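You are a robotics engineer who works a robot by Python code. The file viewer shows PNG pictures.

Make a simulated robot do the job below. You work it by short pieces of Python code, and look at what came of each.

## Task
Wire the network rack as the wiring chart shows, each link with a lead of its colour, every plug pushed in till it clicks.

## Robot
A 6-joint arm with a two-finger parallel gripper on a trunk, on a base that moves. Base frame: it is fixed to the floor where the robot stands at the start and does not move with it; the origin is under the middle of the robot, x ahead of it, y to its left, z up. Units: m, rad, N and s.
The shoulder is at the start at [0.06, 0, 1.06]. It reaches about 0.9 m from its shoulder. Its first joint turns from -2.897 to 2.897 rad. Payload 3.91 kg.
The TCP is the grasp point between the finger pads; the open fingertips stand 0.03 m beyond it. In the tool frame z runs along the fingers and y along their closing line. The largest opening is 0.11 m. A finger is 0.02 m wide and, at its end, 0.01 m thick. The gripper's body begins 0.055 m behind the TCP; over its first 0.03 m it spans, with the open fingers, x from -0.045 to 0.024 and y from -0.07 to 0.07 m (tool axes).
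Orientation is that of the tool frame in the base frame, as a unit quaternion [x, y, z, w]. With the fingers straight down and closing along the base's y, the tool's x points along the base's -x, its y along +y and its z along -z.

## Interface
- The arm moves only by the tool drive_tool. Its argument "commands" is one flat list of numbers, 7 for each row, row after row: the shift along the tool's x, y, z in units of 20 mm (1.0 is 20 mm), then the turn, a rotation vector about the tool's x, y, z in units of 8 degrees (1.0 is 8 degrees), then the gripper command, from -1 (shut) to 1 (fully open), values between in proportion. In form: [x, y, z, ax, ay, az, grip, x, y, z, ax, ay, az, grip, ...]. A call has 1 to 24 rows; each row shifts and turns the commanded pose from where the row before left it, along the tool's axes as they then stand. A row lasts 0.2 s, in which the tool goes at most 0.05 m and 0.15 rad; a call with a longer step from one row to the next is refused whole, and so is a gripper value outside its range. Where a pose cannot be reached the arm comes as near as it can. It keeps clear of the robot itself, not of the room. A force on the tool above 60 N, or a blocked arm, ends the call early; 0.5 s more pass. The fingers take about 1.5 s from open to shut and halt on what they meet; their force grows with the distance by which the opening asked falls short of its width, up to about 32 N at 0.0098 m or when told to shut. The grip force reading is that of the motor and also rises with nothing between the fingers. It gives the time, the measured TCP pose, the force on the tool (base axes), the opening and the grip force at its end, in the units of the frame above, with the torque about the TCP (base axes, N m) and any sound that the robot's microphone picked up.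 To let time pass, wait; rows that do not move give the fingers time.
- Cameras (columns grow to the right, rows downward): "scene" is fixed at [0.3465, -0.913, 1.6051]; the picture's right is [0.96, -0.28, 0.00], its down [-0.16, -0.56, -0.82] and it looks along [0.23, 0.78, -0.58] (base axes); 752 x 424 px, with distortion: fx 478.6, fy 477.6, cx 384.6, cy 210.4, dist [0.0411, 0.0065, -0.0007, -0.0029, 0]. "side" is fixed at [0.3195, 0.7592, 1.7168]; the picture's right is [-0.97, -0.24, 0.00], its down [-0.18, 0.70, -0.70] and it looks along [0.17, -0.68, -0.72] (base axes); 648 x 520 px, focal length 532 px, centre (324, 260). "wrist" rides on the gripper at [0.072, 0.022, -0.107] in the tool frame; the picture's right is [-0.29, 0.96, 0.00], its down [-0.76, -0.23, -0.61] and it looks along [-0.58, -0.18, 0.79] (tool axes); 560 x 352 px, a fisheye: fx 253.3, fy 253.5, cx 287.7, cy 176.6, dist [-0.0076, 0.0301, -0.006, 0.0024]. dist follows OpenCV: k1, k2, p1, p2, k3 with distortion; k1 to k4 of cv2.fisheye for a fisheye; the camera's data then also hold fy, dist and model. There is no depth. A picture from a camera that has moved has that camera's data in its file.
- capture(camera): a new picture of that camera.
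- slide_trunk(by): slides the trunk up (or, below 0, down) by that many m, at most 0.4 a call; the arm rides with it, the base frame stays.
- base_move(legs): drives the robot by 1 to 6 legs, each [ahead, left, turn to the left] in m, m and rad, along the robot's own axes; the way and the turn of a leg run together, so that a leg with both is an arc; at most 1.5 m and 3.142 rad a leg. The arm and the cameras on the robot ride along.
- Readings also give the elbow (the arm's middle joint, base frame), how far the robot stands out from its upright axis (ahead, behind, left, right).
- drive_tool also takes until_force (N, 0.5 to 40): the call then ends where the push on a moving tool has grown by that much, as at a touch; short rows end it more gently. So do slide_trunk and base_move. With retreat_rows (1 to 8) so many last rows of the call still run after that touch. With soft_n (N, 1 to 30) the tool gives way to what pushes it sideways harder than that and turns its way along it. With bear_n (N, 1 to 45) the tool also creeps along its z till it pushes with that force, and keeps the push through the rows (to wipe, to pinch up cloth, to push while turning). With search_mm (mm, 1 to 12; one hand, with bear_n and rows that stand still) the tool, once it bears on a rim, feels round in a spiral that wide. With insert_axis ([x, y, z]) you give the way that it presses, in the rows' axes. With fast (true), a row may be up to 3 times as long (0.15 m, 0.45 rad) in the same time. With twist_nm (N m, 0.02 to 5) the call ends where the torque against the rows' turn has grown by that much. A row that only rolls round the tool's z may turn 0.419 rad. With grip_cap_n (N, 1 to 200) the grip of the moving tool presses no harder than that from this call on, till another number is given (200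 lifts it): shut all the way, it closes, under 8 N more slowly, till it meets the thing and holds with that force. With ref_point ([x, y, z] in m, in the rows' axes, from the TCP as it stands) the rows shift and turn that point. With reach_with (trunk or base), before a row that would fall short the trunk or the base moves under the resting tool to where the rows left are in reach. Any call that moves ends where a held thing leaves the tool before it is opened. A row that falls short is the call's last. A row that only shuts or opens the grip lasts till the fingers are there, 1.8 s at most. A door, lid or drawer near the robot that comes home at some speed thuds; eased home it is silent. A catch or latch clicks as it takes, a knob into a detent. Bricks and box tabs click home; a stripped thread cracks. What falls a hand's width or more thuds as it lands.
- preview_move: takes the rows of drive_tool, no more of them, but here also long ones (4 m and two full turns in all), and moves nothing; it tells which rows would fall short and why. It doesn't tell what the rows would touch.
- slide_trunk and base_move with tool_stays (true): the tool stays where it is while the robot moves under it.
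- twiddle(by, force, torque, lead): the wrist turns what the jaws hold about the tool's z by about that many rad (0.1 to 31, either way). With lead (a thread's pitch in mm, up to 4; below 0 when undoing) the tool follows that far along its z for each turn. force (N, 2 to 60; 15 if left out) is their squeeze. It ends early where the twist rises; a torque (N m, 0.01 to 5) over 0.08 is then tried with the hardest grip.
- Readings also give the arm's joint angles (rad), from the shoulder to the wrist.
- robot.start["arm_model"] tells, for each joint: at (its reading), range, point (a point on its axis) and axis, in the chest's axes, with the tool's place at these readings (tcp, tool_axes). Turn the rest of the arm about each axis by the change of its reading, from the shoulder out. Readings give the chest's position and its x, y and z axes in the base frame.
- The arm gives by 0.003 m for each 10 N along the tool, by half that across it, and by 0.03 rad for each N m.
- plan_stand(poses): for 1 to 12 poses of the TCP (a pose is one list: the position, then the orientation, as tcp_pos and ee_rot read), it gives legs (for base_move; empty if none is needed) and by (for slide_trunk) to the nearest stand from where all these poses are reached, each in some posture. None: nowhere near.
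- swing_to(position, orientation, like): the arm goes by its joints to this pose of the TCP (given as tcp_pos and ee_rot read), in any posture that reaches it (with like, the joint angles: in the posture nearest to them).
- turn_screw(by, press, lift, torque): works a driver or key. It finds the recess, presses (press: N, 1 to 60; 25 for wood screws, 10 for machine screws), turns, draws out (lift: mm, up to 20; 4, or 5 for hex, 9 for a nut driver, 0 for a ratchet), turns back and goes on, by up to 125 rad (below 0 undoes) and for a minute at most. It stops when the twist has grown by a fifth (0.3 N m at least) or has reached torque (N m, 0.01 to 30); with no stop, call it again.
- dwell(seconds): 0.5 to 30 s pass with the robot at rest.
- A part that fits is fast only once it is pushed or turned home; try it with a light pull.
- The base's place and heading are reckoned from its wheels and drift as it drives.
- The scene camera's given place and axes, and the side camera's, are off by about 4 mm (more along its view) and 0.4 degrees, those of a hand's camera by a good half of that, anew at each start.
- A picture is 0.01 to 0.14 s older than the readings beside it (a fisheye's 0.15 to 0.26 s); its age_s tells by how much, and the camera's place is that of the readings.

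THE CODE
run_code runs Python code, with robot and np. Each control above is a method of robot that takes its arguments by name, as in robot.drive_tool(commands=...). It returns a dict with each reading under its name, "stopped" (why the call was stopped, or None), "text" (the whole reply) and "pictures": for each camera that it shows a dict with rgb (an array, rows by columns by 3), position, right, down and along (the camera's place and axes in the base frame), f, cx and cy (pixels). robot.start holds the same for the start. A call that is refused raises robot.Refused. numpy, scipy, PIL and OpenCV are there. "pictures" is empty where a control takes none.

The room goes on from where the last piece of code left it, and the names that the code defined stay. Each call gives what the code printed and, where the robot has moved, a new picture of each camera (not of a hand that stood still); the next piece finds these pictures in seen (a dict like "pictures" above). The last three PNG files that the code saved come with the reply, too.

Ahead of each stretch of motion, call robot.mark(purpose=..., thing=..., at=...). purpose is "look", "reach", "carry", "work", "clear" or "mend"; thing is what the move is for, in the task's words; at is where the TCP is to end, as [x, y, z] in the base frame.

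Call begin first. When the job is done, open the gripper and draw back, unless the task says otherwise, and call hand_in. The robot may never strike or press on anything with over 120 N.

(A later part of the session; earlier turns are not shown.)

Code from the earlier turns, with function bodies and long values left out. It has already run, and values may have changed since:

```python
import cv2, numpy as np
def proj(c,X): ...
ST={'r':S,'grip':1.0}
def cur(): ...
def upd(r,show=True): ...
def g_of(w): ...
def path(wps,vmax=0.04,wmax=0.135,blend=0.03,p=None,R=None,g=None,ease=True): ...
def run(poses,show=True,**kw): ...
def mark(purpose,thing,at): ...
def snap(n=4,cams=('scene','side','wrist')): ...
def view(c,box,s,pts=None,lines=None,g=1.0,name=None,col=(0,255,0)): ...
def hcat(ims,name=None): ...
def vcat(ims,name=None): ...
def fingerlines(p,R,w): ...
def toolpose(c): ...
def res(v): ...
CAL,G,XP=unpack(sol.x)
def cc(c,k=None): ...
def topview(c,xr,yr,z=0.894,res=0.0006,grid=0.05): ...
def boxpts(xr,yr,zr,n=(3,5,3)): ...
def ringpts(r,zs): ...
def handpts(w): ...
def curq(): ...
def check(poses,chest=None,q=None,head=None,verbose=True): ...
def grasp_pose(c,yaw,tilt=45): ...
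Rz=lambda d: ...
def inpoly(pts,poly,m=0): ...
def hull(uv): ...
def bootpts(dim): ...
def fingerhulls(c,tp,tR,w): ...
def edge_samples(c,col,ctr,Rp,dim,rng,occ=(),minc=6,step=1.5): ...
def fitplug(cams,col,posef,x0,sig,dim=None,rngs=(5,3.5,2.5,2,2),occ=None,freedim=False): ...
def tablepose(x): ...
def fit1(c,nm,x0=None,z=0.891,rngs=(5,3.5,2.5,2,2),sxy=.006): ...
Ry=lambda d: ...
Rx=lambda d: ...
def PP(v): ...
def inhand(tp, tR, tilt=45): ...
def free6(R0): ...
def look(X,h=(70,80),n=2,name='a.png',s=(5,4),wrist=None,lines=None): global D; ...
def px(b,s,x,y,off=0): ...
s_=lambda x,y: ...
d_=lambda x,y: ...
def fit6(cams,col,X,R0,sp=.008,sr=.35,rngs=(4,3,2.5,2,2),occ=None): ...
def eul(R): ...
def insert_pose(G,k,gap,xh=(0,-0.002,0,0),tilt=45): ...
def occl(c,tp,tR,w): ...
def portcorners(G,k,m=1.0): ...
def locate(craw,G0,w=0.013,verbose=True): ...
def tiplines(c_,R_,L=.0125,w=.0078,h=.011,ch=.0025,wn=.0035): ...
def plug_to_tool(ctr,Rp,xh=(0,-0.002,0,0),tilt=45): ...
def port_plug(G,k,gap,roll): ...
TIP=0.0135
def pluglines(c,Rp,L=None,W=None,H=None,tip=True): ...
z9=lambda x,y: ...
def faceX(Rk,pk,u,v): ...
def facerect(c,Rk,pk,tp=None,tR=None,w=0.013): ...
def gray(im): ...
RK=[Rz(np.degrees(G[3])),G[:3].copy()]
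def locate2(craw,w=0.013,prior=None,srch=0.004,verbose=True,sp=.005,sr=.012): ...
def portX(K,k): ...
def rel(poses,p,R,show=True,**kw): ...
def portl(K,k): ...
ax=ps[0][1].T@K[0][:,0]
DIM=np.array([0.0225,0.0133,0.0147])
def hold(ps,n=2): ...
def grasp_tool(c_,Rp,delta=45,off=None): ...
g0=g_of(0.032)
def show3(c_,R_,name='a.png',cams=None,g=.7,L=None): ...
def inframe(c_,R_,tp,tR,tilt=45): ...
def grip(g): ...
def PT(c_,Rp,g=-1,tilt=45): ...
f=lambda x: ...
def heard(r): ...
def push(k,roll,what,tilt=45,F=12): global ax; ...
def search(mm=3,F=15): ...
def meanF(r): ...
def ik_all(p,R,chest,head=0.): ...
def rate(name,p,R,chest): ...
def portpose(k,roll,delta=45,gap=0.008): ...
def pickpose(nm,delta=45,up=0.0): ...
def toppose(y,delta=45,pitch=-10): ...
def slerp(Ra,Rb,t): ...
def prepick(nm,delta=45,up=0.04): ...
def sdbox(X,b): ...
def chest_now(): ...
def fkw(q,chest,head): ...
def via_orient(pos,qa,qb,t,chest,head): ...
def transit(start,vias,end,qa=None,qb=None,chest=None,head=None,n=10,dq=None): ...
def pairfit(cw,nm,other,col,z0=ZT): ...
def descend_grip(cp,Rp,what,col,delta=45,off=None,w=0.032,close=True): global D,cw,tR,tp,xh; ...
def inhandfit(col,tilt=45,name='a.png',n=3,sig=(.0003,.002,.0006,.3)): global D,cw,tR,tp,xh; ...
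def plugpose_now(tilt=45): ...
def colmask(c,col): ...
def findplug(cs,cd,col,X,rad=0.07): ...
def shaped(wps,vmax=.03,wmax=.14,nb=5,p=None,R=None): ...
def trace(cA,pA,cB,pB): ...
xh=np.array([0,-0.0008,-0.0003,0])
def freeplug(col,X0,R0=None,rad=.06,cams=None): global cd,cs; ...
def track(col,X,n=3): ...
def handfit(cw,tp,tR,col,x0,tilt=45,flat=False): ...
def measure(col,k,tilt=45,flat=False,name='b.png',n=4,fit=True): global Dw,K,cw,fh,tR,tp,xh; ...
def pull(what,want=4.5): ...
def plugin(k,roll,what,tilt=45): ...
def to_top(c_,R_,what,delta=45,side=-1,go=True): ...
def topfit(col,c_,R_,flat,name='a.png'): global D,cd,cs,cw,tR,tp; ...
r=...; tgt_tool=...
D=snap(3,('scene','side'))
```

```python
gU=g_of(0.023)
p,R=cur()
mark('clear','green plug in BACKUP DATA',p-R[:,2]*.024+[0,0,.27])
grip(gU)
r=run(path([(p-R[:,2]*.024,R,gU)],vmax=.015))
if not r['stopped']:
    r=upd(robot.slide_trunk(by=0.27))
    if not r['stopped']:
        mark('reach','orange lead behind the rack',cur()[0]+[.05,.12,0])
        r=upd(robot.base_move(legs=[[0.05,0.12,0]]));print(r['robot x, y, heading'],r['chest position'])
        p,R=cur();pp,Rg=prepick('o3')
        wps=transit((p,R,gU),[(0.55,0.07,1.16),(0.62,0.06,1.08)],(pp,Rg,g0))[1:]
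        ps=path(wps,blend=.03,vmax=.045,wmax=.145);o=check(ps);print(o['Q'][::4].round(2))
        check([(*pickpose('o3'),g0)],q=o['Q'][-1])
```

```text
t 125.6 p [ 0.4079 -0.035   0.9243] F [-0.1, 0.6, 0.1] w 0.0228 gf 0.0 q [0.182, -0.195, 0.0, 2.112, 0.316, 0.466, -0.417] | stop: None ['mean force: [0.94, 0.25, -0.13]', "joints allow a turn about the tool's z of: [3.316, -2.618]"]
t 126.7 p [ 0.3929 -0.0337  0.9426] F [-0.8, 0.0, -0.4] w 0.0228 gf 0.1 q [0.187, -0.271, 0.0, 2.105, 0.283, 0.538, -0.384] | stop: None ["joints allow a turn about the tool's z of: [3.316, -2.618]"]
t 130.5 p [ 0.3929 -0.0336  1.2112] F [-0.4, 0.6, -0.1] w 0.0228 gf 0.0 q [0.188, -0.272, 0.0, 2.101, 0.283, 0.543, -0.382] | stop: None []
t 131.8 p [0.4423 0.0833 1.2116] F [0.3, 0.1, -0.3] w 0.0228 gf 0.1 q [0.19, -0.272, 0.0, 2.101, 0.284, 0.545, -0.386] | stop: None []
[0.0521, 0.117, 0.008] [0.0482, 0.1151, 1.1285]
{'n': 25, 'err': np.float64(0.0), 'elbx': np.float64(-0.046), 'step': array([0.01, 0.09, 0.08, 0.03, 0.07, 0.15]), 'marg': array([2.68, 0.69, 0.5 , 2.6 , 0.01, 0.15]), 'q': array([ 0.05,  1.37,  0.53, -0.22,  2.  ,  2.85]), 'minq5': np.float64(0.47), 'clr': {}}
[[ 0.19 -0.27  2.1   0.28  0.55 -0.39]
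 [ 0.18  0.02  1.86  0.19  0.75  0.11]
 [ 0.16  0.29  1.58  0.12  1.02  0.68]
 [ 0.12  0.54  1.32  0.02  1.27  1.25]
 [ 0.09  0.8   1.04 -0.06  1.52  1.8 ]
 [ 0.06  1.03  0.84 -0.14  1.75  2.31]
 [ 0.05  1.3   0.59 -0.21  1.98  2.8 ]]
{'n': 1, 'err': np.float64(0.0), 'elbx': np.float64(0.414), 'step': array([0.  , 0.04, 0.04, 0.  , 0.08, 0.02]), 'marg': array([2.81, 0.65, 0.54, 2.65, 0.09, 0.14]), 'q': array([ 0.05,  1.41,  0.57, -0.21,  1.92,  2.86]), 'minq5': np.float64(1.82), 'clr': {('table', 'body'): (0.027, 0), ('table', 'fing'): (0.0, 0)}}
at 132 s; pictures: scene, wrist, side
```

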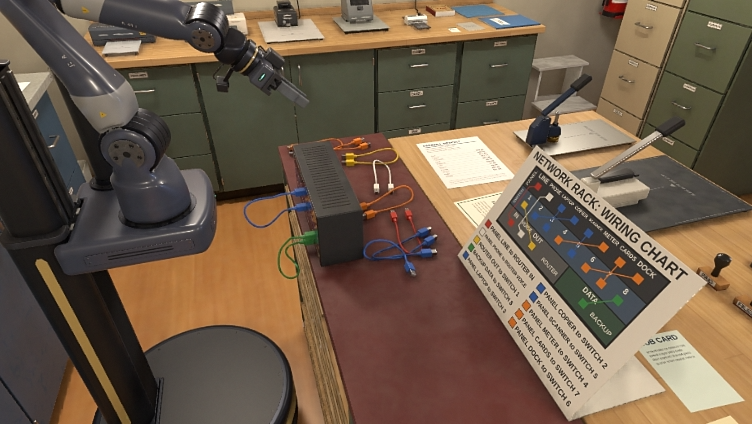

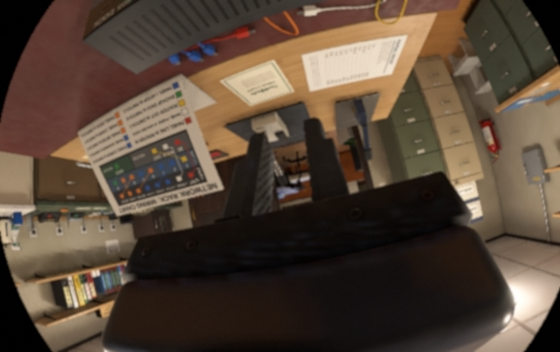

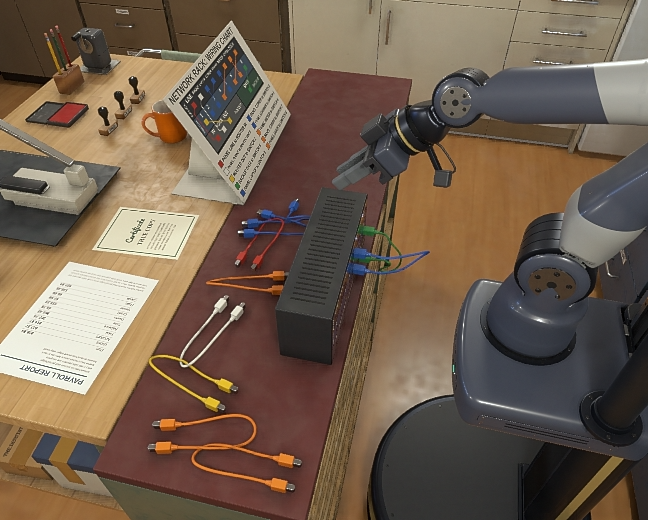

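```python
def chest_now():
    A=np.array(ST['r']['chest axes']);return np.array(ST['r']['chest position']),float(np.arctan2(A[0,1],A[0,0]))
print(chest_now())
D=snap(3);tp,tR=toolpose(D['wrist']);L=fingerlines(tp,tR,0.0228);cs,cd,cw=cc(D['scene']),cc(D['side']),cc(D['wrist'])
u=proj(cs,tp+tR[:,2]*.02)[0];v=proj(cd,tp+tR[:,2]*.02)[0]
top=np.array([XP['top near-y front'],XP['top near-y back'],XP['top +y back'],XP['top +y front'],XP['top near-y front']])
edge=np.vstack([np.linspace(top[i],top[i+1],12) for i in range(4)])
hcat([view(cs,(u[0]-16,u[1]-16,u[0]+16,u[1]+16),10,lines=L),view(cd,(v[0]-16,v[1]-16,v[0]+16,v[1]+16),10,lines=L),view(cw,(70,0,270,80),4,g=.7,lines=[edge])],'b.png')
pp,Rg=prepick('o3',48,.035)
wps=transit((p,R,gU),[(0.55,0.07,1.16),(0.62,0.06,1.07)],(pp,Rg,g0))[1:]
ps=path(wps,blend=.03,vmax=.045,wmax=.148);o=check(ps)
if o['err']<1e-3 and len(ps)<=24:
    mark('reach','orange lead, first plug',pickpose('o3',48)[0])
    r=run(ps);upd(robot.dwell(seconds=0.5),False)
    D=snap(4,('wrist',));cw=cc(D['wrist']);tp,tR=toolpose(D['wrist'])
    v=pairfit(cw,'o3',-1,'orange')
```

```text
(array([0.0482, 0.1151, 1.1285]), 0.003799981709491802)
{'n': 24, 'err': np.float64(0.0), 'elbx': np.float64(-0.045), 'step': array([0.01, 0.09, 0.08, 0.03, 0.07, 0.15]), 'marg': array([2.68, 0.73, 0.57, 2.6 , 0.09, 0.14]), 'q': array([ 0.05,  1.33,  0.6 , -0.2 ,  1.92,  2.86]), 'minq5': np.float64(0.47), 'clr': {}}
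t 137.6 p [0.628  0.0561 0.9476] F [-0.4, -0.1, 1.1] w 0.0317 gf 0.1 q [0.049, 1.323, 0.0, 0.604, -0.199, 1.92, 2.859] | stop: None ["joints allow a turn about the tool's z of: [0.0, -5.76]"]
pair [   0.5951    0.0475    0.8876 -164.7111] shift [-0.0019 -0.0005 -0.0004  1.2889] [57, 53] 0.23
at 138 s; pictures: scene, wrist, side, b.png, a.png
```

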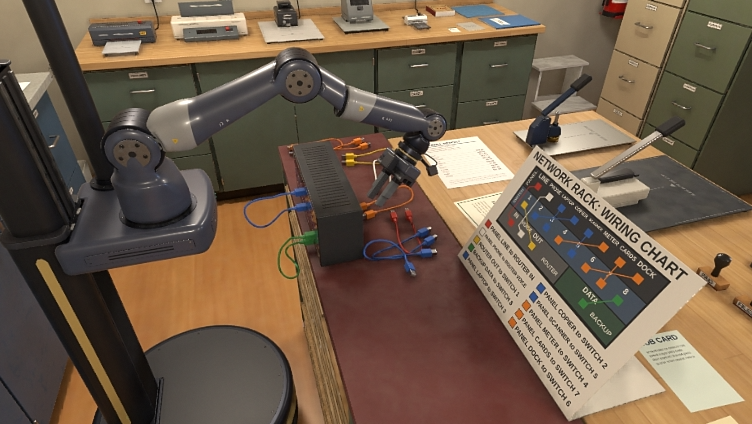

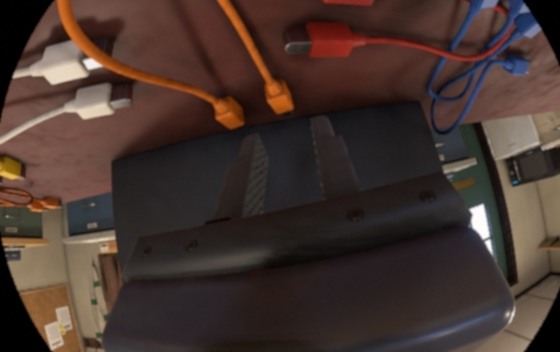

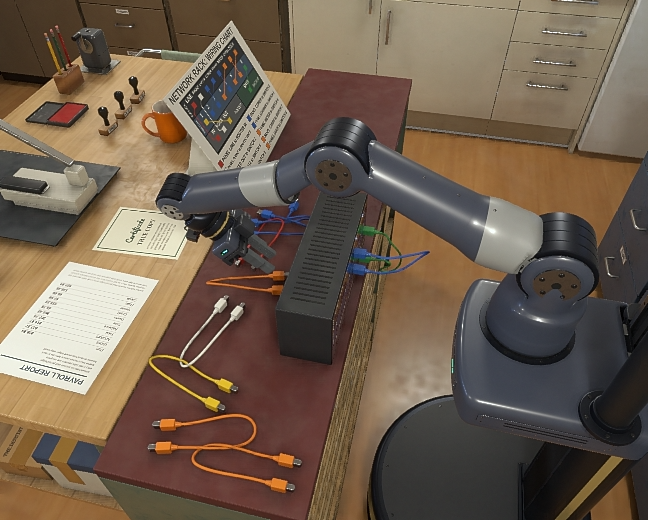

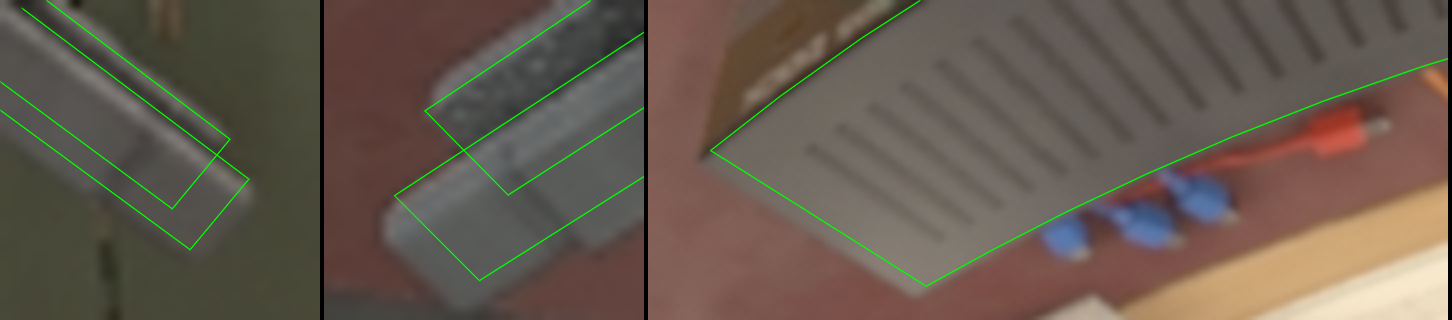

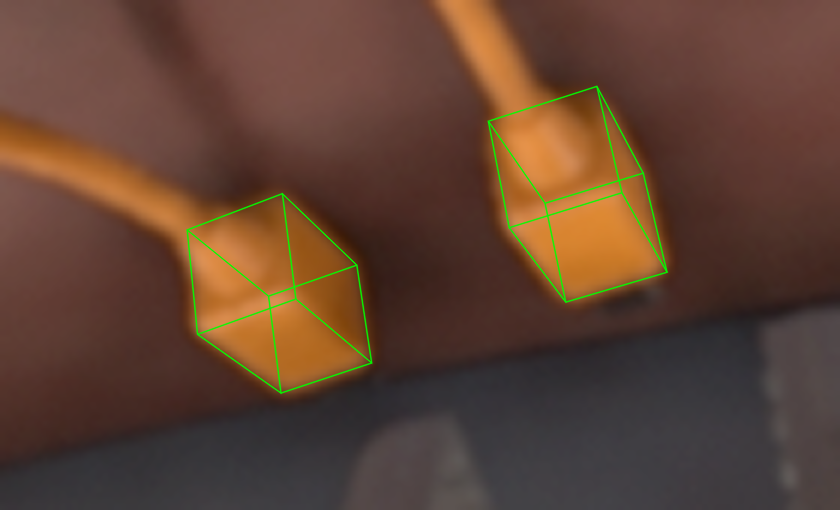

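```python
r=descend_grip(v[:3],Rz(v[3]),'orange lead, first plug','orange')
if 0.012<r['gripper_width']<0.014:
    x=inhandfit('orange',name='b.png');xh=np.array([0,x[1],-.0003,0])
    c0,R0=plugpose_now();y0=eul(R0)[0];Rr=Rx(90)
    ps1=path([PT(c0+[0,0,.02],R0@Ry(3)),PT((0.60,0.04,1.0),Rz(y0+25)@Ry(14)),PT((0.615,0.02,1.11),Rz(-100)@Ry(5))],vmax=.03,wmax=.14,blend=.02);o=check(ps1)
    ps2=shaped([PT((0.625,0.0,1.22),Rz(-58)@Rx(20)),PT((0.625,-0.02,1.325),Rz(-18)@Rx(62)),PT((0.582,-0.04,1.332),Rr)],vmax=.025,wmax=.125,p=ps1[-1][0],R=ps1[-1][1]);o2=check(ps2,q=o['Q'][-1])
    if max(o['err'],o2['err'])<1e-3 and len(ps2)<=24:
        mark('carry','orange lead to SWITCH 7',ps2[-1][0])
        r=run(ps1)
        if not r['stopped']:
            r=run(shaped([PT((0.625,0.0,1.22),Rz(-58)@Rx(20)),PT((0.625,-0.02,1.325),Rz(-18)@Rx(62)),PT((0.582,-0.04,1.332),Rr)],vmax=.025,wmax=.125))
            track('orange',[.52,-.03,1.06])
```

```text
{('table', 'body'): (0.027, 3), ('table', 'fing'): (0.0, 3)} 0.0
t 139.3 p [0.6151 0.0533 0.9106] F [0.3, 0.3, -0.3] w 0.0317 gf 0.1 q [0.042, 1.384, 0.0, 0.62, -0.227, 1.888, 2.847] | stop: None ["joints allow a turn about the tool's z of: [0.175, -5.76]"]
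t 140.1 p [0.6158 0.0551 0.9098] F [-0.4, -0.1, 0.3] w 0.0128 gf 32.1 q [0.042, 1.384, 0.0, 0.618, -0.227, 1.89, 2.848] | stop: None ['mean force: [-0.01, -0.25, -0.22]', "joints allow a turn about the tool's z of: [0.175, -5.76]"]
in hand [-0.     -0.0024  0.     -1.4115] [18] 0.08649456757407335
{'n': 11, 'err': np.float64(0.0), 'elbx': np.float64(0.28), 'step': array([0.02, 0.1 , 0.1 , 0.06, 0.07, 0.1 ]), 'marg': array([2.77, 0.73, 0.63, 2.19, 0.15, 0.16]), 'q': array([-0.09,  0.73,  1.13, -0.67,  1.52,  1.96]), 'minq5': np.float64(1.42), 'clr': {('table', 'fing'): (0.014, 0)}}
{'n': 24, 'err': np.float64(0.0), 'elbx': np.float64(0.078), 'step': array([0.08, 0.08, 0.07, 0.36, 0.13, 0.35]), 'marg': array([2.04, 1.34, 1.05, 1.3 , 0.41, 1.05]), 'q': array([ 0.82,  0.47,  1.42,  1.56,  1.6 , -0.32]), 'minq5': np.float64(0.4), 'clr': {}}
t 142.7 p [0.6155 0.0392 1.1379] F [-0.1, -0.4, -0.5] w 0.0128 gf 32.0 q [-0.093, 0.721, 0.0, 1.145, -0.668, 1.511, 1.963] | stop: None ["joints allow a turn about the tool's z of: [1.047, -4.887]"]
t 148.7 p [ 0.5615 -0.0645  1.3299] F [0.1, 0.5, -0.1] w 0.0129 gf 32.4 q [0.822, 0.468, 0.0, 1.431, 1.569, 1.593, -0.332] | stop: None ["joints allow a turn about the tool's z of: [3.316, -2.618]"]
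149.2 [ 0.5084 -0.0123  1.0607] [0.1189 0.1379]
149.9 [ 0.5298 -0.031   1.0583] [0.4473 0.4953]
150.7 [ 0.5414 -0.0289  1.0602] [0.3843 0.4263]
at 151 s; pictures: scene, wrist, side, b.png
```

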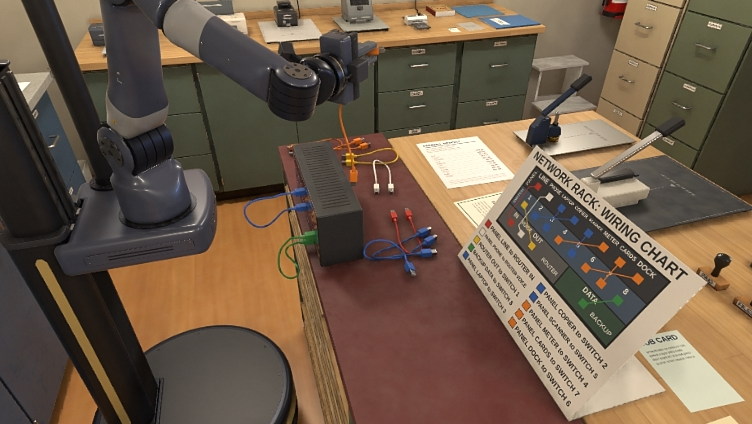

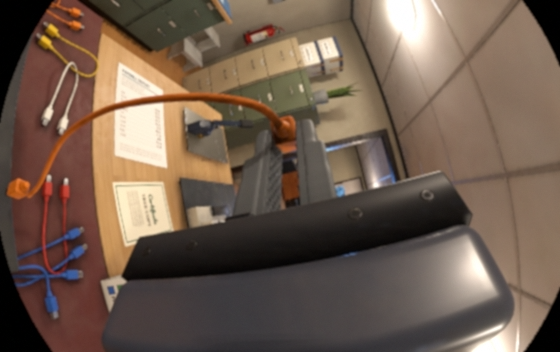

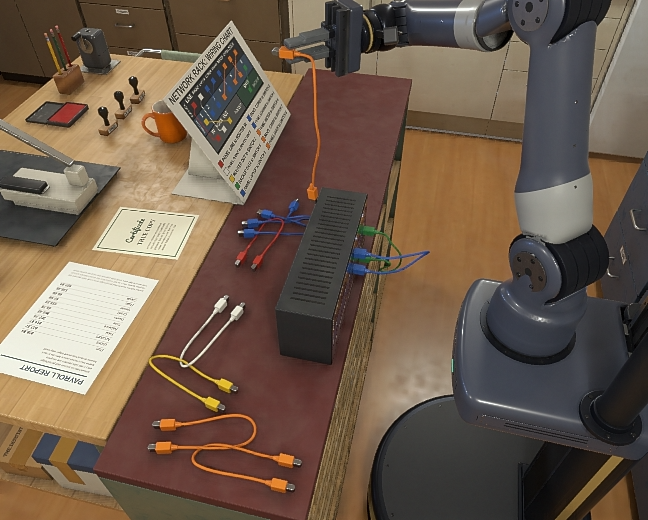

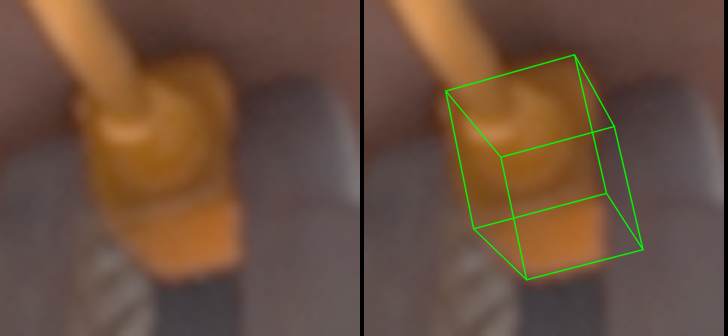

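```python
def touchdown(x,y,Rr,z0=1.313):
    p,R=cur();c0=plugpose_now()[0];dx=(x-c0[0]);ps=[]
    zs=np.r_[np.linspace(c0[2],z0+.005,6)[1:],np.linspace(z0+.005,z0-.007,11)[1:],z0-.011,z0-.017]
    for i,z in enumerate(zs):
        t=min(1,(i+1)/5);ps.append(PT((c0[0]+dx*t,c0[1]+(y-c0[1])*t,z),Rr))
    return ps
ps=touchdown(0.576,-0.04,Rr)
mark('carry','orange lead, free plug onto the rack top',ps[-1][0])
r=run(ps)
look([0.52,-0.025,1.04],h=(22,22),s=(10,8),n=1)
print(findplug(cc(D['scene']),cc(D['side']),'orange',np.array([.52,-.025,1.04]),.035))
```

```text
t 154.4 p [ 0.5543 -0.0633  1.2967] F [0.4, 0.0, -0.7] w 0.0128 gf 32.0 q [0.829, 0.503, 0.0, 1.494, 1.555, 1.611, -0.424] | stop: None ["joints allow a turn about the tool's z of: [3.316, -2.443]"]
boxes (322, 160, 366, 204) (293, 176, 348, 231) second starts at 444
(array([ 0.511 , -0.0103,  1.044 ]), array([0.2779, 0.3122]))
at 155 s; pictures: scene, wrist, side, a.png
```

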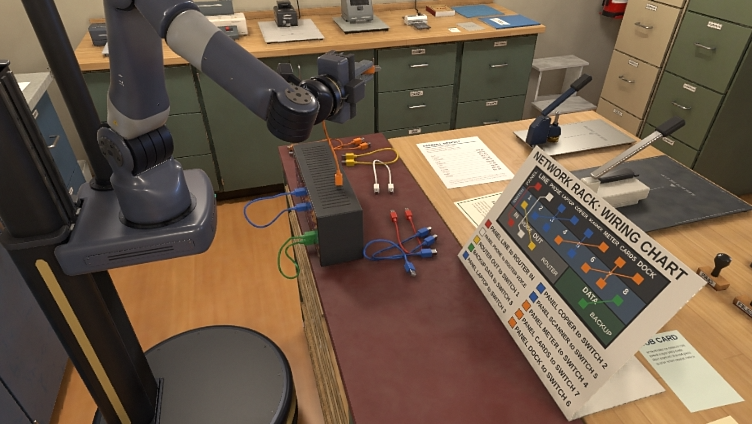

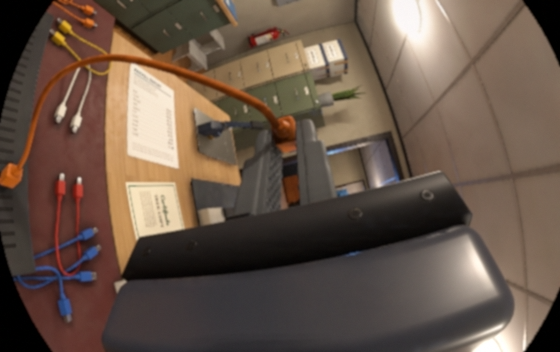

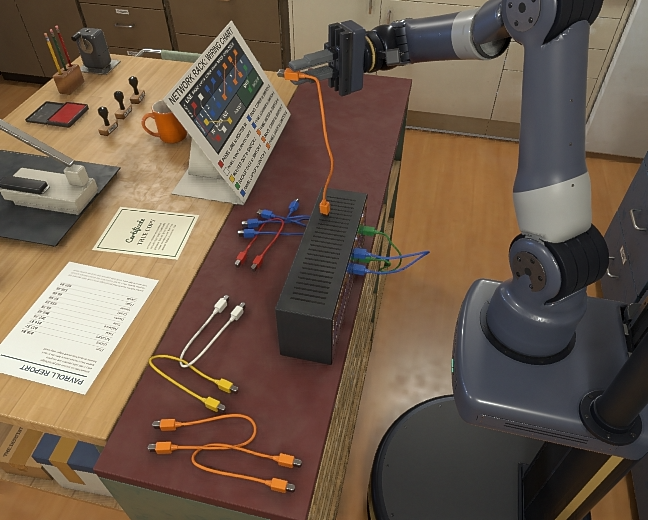

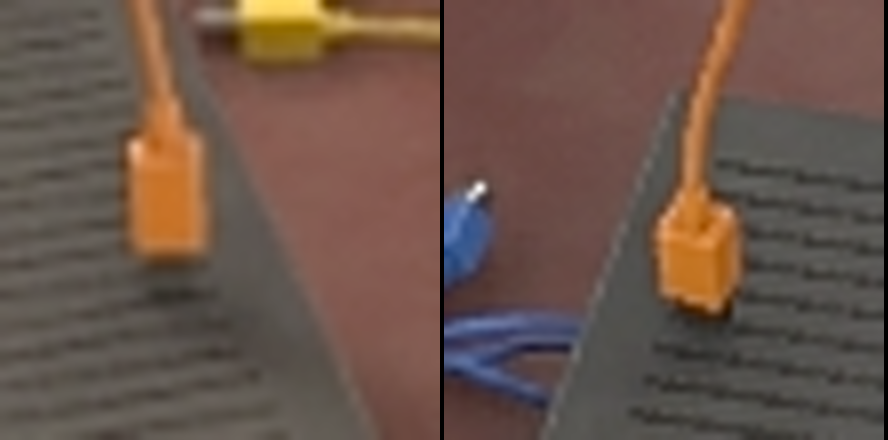

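```python
ps=shaped([PT((0.565,-0.038,1.26),Rr),PT((0.525,-0.038,1.19),Rr),PT((0.46,-0.04,1.13),Rr),PT((0.404,-0.045,1.10),Rr)],vmax=.022);check(ps)
mark('carry','orange lead to SWITCH 7',ps[-1][0]-[0,0,.12])
r=run(ps)
r=upd(robot.slide_trunk(by=-0.11))
upd(robot.dwell(seconds=0.5),False)
look([0.45,-0.03,1.0],h=(40,35),s=(7,5.6))
c_,R_=freeplug('orange',[.49,-.01,1.03],rad=.04)
K=locate2(D['wrist'])
```

```text
{'n': 17, 'err': np.float64(0.0), 'elbx': np.float64(0.141), 'step': array([0.04, 0.02, 0.04, 0.04, 0.01, 0.06]), 'marg': array([1.65, 1.3 , 0.74, 1.31, 0.25, 1.87]), 'q': array([ 1.21,  0.76,  1.91,  1.2 ,  1.75, -1.14]), 'minq5': np.float64(1.51), 'clr': {}}
t 158.4 p [ 0.3819 -0.0688  1.0989] F [0.0, -0.2, 0.7] w 0.0128 gf 32.0 q [1.206, 0.759, 0.0, 1.911, 1.19, 1.751, -1.138] | stop: None ["joints allow a turn about the tool's z of: [4.014, -1.745]"]
t 160.2 p [ 0.3821 -0.07    0.9881] F [-0.1, -0.5, -0.2] w 0.0128 gf 32.2 q [1.204, 0.757, 0.0, 1.909, 1.192, 1.752, -1.136] | stop: None []
boxes (274, 168, 354, 238) (305, 179, 405, 266) second starts at 564
free plug [ 0.4811 -0.0085  1.0271] [-10.2   0.4  -1.5] 0.03 [18, 22]
patches 13 shift [-0.0014  0.0017 -0.0005] rot [0.0001 0.0032 0.0027] med px 0.12
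at 161 s; pictures: scene, wrist, side, a.png
```

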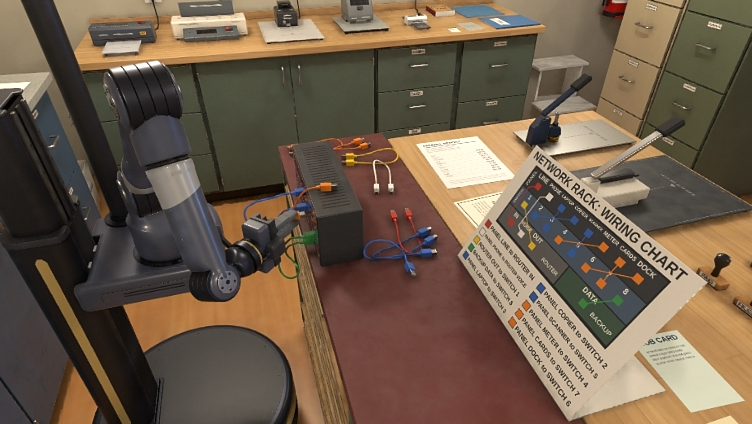

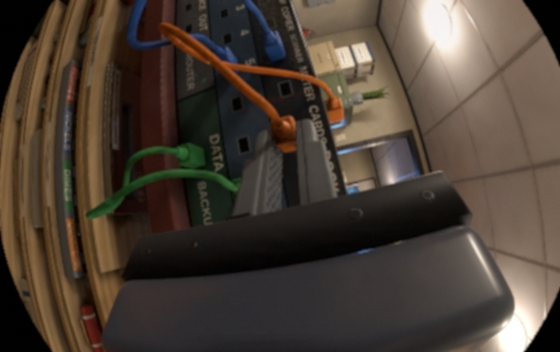

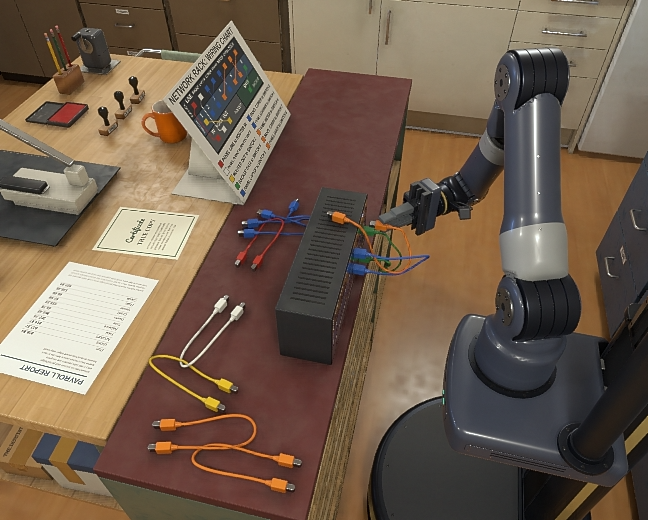

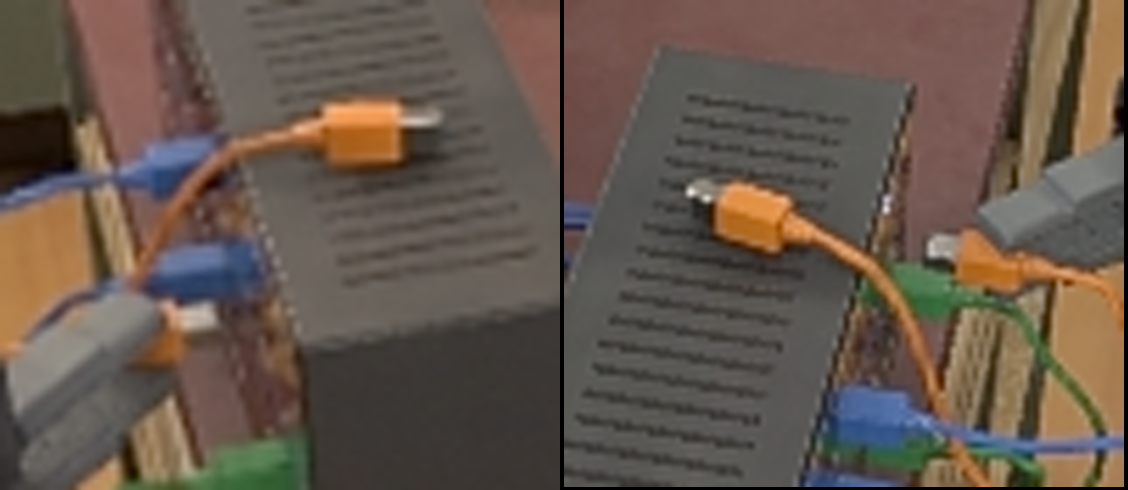

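```python
tp,tR=toolpose(D['wrist'])
xh=handfit(cc(D['wrist']),tp,tR,'orange',xh)
fin=tgt_tool(K,(1,6),0.006,90,xh)
ps=path([(fin[0]+[-.004,0,.025],fin[1],-1),(*fin,-1)],vmax=.014,blend=.01,p=tp,R=tR);check(ps)
mark('carry','orange lead to SWITCH 7',fin[0])
r=rel(hold(ps,3),tp,tR);print(meanF(r))
measure('orange',(1,6))
```

```text
xh [ 0.     -0.003  -0.0003  0.    ] edge bias px 0.75 19
{'n': 5, 'err': np.float64(0.0), 'elbx': np.float64(0.144), 'step': array([0.01, 0.04, 0.01, 0.  , 0.02, 0.03]), 'marg': array([1.66, 1.17, 0.73, 1.66, 0.26, 1.76]), 'q': array([ 1.17,  0.89,  1.91,  1.2 ,  1.7 , -1.24]), 'minq5': np.float64(1.6), 'clr': {('rack', 'fing'): (0.021, 4)}}
t 162.4 p [ 0.3909 -0.0547  0.9457] F [-0.8, 0.3, 0.9] w 0.0128 gf 32.2 q [1.164, 0.878, 0.0, 1.916, 1.204, 1.691, -1.241] | stop: None ['mean force: [-0.94, -0.17, 1.42]', "joints allow a turn about the tool's z of: [4.189, -1.745]"]
[-0.94 -0.17  1.42]
patches 7 shift [-0.0018  0.0017  0.0005] rot [-0.0048  0.0123  0.0016] med px 0.18
xh [ 0.     -0.0029 -0.0003  0.    ] edge bias px 0.76 19
tip-port [-0.0053  0.0005 -0.0012] [-0.1 -0.2 90.3]
at 162 s; pictures: scene, wrist, side, b.png
```

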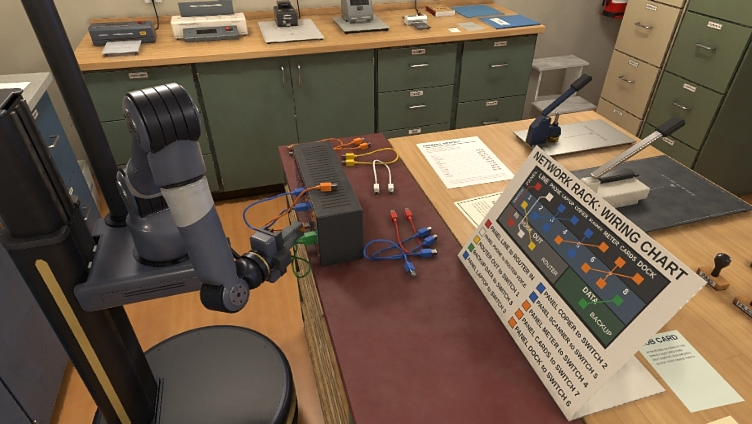

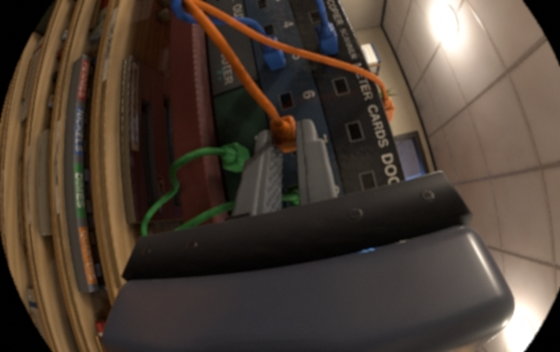

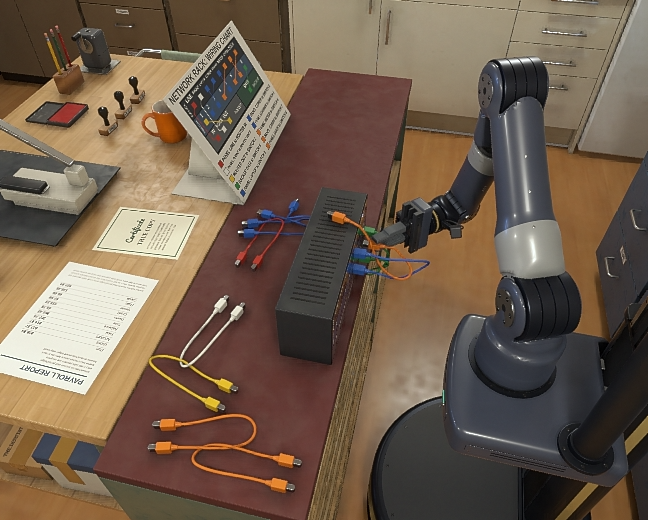

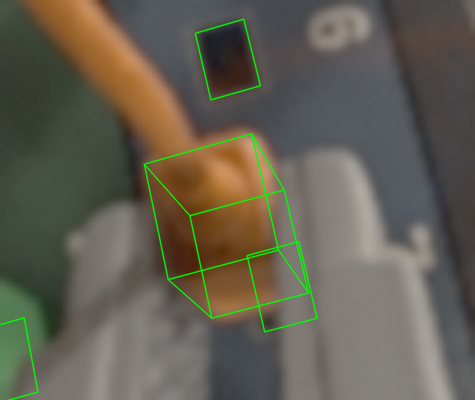

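```python
ok=plugin((1,6),90,'orange plug into SWITCH 7')
look([0.44,-0.04,0.98],h=(35,35),s=(8,6.4))
c_,R_=freeplug('orange',[.49,-.01,1.03],rad=.04)
```

```text
t 164.3 p [ 0.4007 -0.0563  0.9467] F [-5.8, 1.8, 0.2] w 0.0128 gf 31.6 q [1.136, 0.883, 0.0, 1.895, 1.222, 1.696, -1.218] | stop: stopped in row 7: the force on the tool changed by as much as was asked; the commanded pose now lies on the row's line, as far along as the tool got ["joints allow a turn about the tool's z of: [4.189, -1.745]", "stopped in row 7: the force on the tool changed by as much as was asked; the commanded pose now lies on the row's line, as far along as the tool got"]
short of home 0.00891590007467022
NO SNAP
boxes (276, 179, 346, 249) (317, 184, 405, 271) second starts at 564
free plug [ 0.4811 -0.0087  1.0272] [-11.1  -0.5   1.5] 0.05 [18, 23]
at 164 s; pictures: scene, wrist, side, a.png
```

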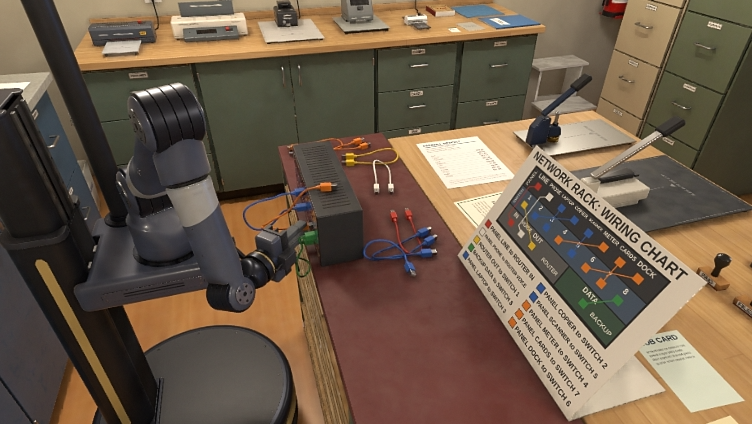

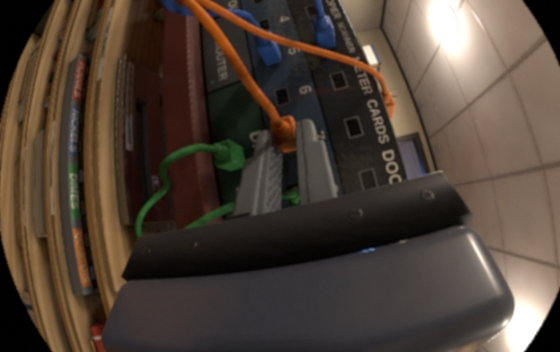

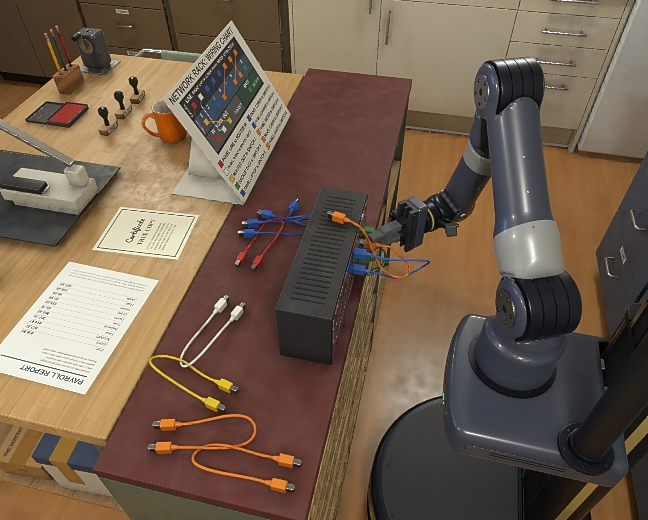

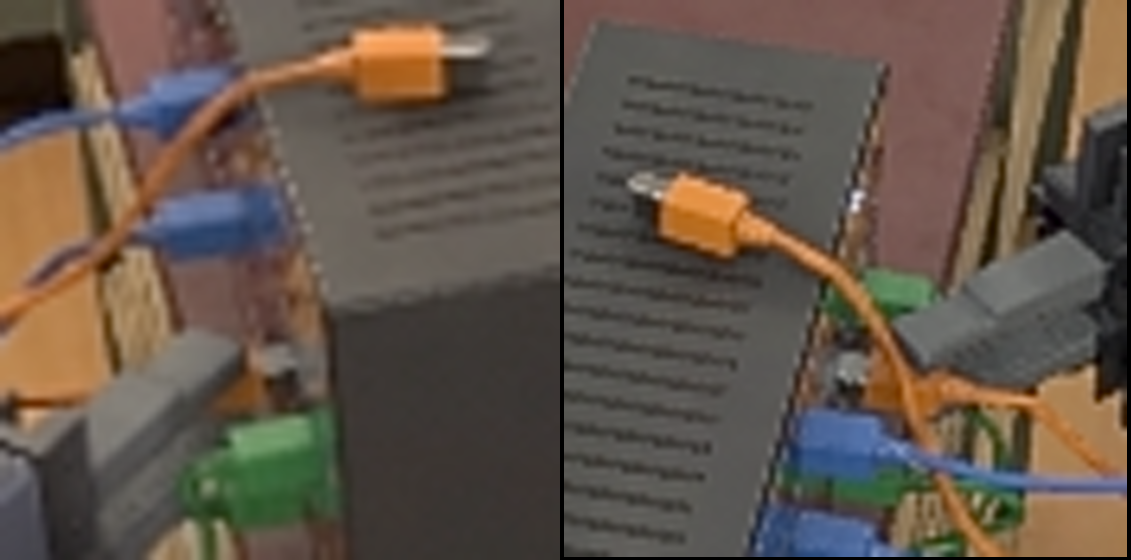

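```python
Fs=[];Ts=[]
for i in range(2):
    r=upd(robot.dwell(seconds=0.5),False);Fs.append(meanF(r));Ts.append(r['wrist_torque'])
print(np.array(Fs),np.array(Ts))
measure('orange',(1,6),fit=False)
D=snap(5,('scene','side'));X=portX(RK,(1,7))-[.02,-.015,0];cs,cd=cc(D['scene']),cc(D['side'])
u=proj(cs,X)[0];v=proj(cd,X)[0]
hcat([view(cs,(u[0]-22,u[1]-18,u[0]+18,u[1]+22),14,g=.7),view(cd,(v[0]-18,v[1]-18,v[0]+28,v[1]+28),12,g=.7)],'a.png');
```

```text
[[-5.71  2.11  0.76]
 [-5.52  2.71  0.31]] [[0.02 0.01 0.13]
 [0.04 0.05 0.12]]
patches 7 shift [-0.0013  0.0012  0.0002] rot [-0.0021  0.0128  0.0012] med px 0.21
tip-port [ 0.0034 -0.0001 -0.0001] [ 0.3 -0.3 90.1]
at 165 s; pictures: scene, wrist, side, b.png, a.png
```

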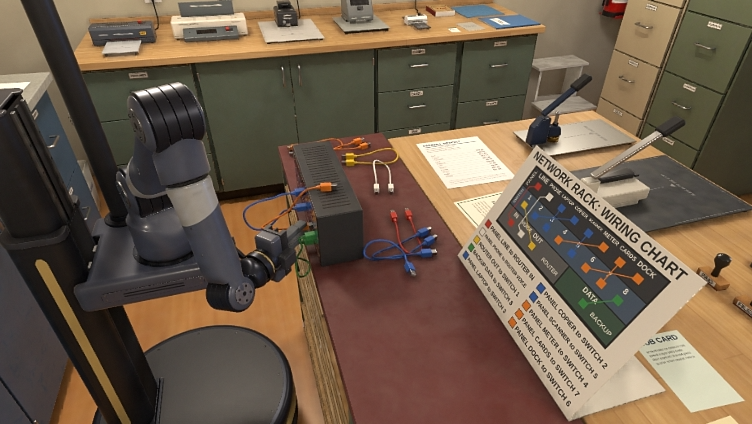

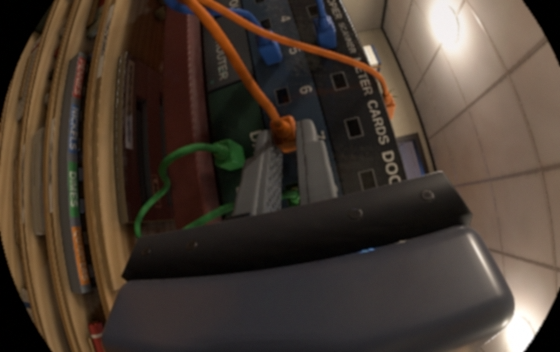

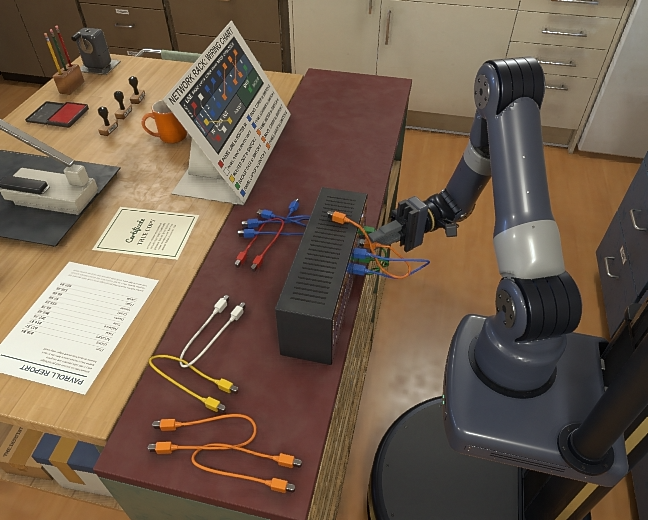

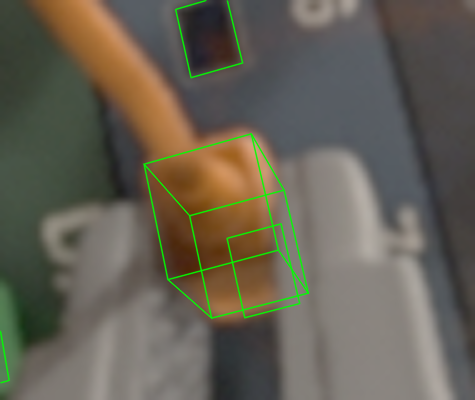

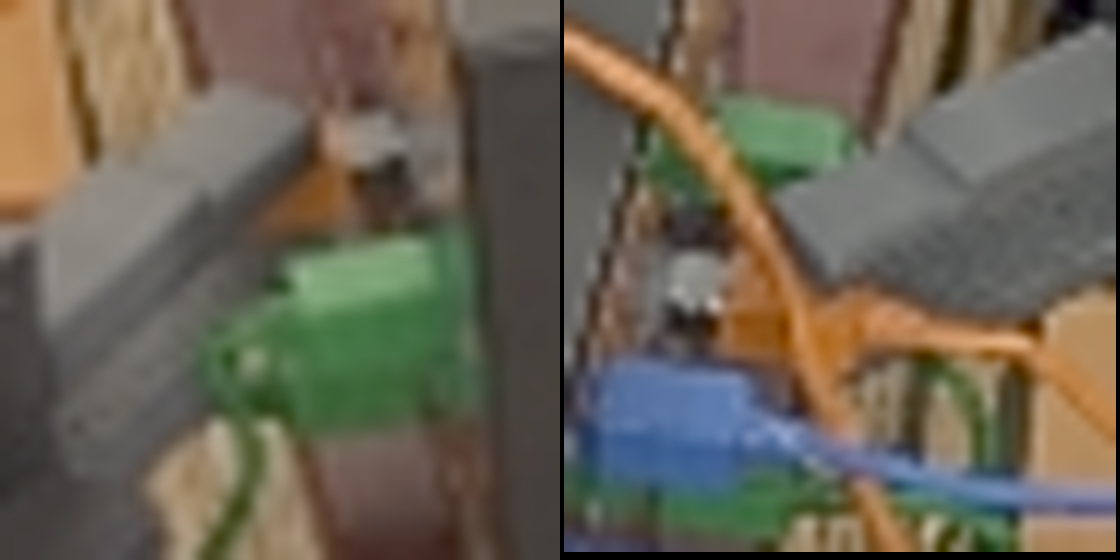

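```python
mark('work','orange plug into SWITCH 7',cur()[0]+K[0][:,0]*.007)
r=upd(robot.drive_tool(commands=[*map(float,ax*0.004/0.02),0,0,0,-1]*3+[0,0,0,0,0,0,-1],until_force=11));print(r['wrist_torque'])
if heard(r):
    f=pull('orange plug in SWITCH 7')
D=snap(4,('scene','side'));cs,cd=cc(D['scene']),cc(D['side'])
hcat([view(cs,(u[0]-22,u[1]-18,u[0]+18,u[1]+22),14,g=.7),view(cd,(v[0]-18,v[1]-18,v[0]+28,v[1]+28),12,g=.7)],'a.png');
```

```text
t 166.5 p [ 0.4035 -0.0555  0.9464] F [-6.0, 2.3, 0.4] w 0.0128 gf 32.2 q [1.129, 0.885, 0.0, 1.89, 1.229, 1.693, -1.216] | stop: stopped in row 4: the force on the tool changed by as much as was asked; the commanded pose now lies on the row's line, as far along as the tool got ["joints allow a turn about the tool's z of: [4.189, -1.745]", "stopped in row 4: the force on the tool changed by as much as was asked; the commanded pose now lies on the row's line, as far along as the tool got"]
[0.07, 0.01, -0.04]
at 166 s; pictures: scene, wrist, side, a.png
```

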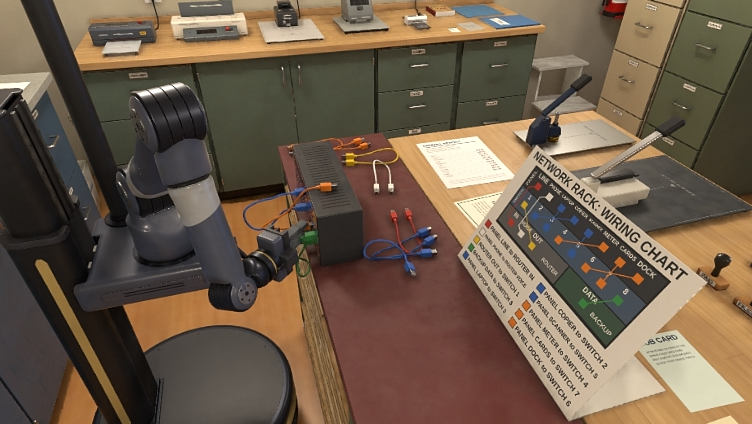

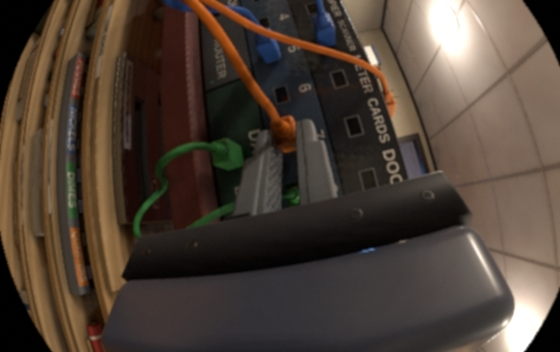

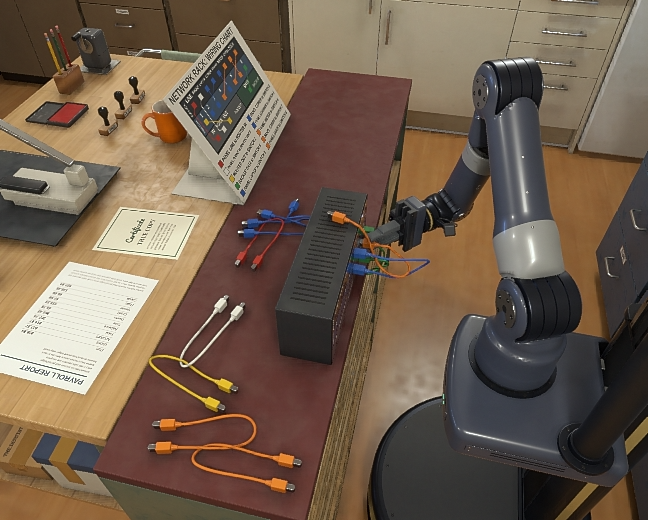

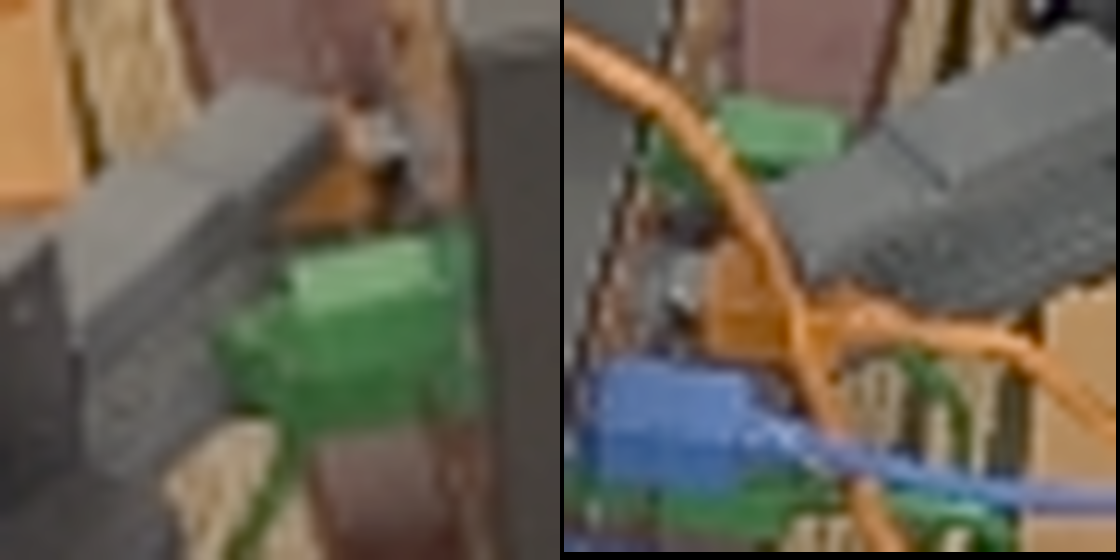

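```python
p,R=cur();c0,R0=plugpose_now()
mark('mend','orange plug in SWITCH 7, fingers off the green lead',p)
gL=g_of(0.018);grip(gL)
def pivot(p,R,c,Rd): return c+Rd@(p-c),Rd@R
ps=[]
for t in (.15,.45,.8,1.):
    p_,R_=pivot(p,R,c0,Rz(-17*t));ps.append((p_-K[0][:,0]*.0015*t,R_,gL))
check(ps);r=rel(hold(ps,2),p,R);print(meanF(r))
r=grip(-1);print(meanF(r),r['wrist_torque'])
D=snap(4,('scene','side'));cs,cd=cc(D['scene']),cc(D['side'])
hcat([view(cs,(u[0]-22,u[1]-18,u[0]+18,u[1]+22),14,g=.7),view(cd,(v[0]-18,v[1]-18,v[0]+28,v[1]+28),12,g=.7)],'a.png');
```

```text
t 167.9 p [ 0.4022 -0.0559  0.9459] F [-1.4, 0.9, -0.8] w 0.0177 gf 0.2 q [1.133, 0.885, 0.0, 1.892, 1.225, 1.693, -1.22] | stop: None ['mean force: [-2.0, 0.73, 0.45]', "joints allow a turn about the tool's z of: [4.189, -1.745]"]
{'n': 4, 'err': np.float64(0.0), 'elbx': np.float64(0.153), 'step': array([0.02, 0.01, 0.08, 0.08, 0.03, 0.06]), 'marg': array([1.67, 1.18, 0.55, 1.42, 0.33, 1.63]), 'q': array([ 1.19,  0.84,  2.11,  1.45,  1.59, -1.37]), 'minq5': np.float64(1.49), 'clr': {('rack', 'fing'): (0.009, 0)}}
t 169.3 p [ 0.3965 -0.0482  0.9442] F [-0.5, 0.6, -0.5] w 0.0176 gf 0.1 q [1.183, 0.845, 0.0, 2.105, 1.449, 1.587, -1.372] | stop: None ['mean force: [0.0, -0.24, -0.26]', "joints allow a turn about the tool's z of: [4.363, -1.571]"]
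[ 0.   -0.24 -0.26]
t 169.9 p [ 0.3978 -0.0486  0.9461] F [0.4, 1.3, 0.7] w 0.0127 gf 32.0 q [1.183, 0.841, 0.0, 2.103, 1.449, 1.588, -1.368] | stop: None ['mean force: [0.27, -0.35, -0.23]', "joints allow a turn about the tool's z of: [4.363, -1.571]"]
[ 0.27 -0.35 -0.23] [0.02, -0.02, 0.04]
at 170 s; pictures: scene, wrist, side, a.png
```

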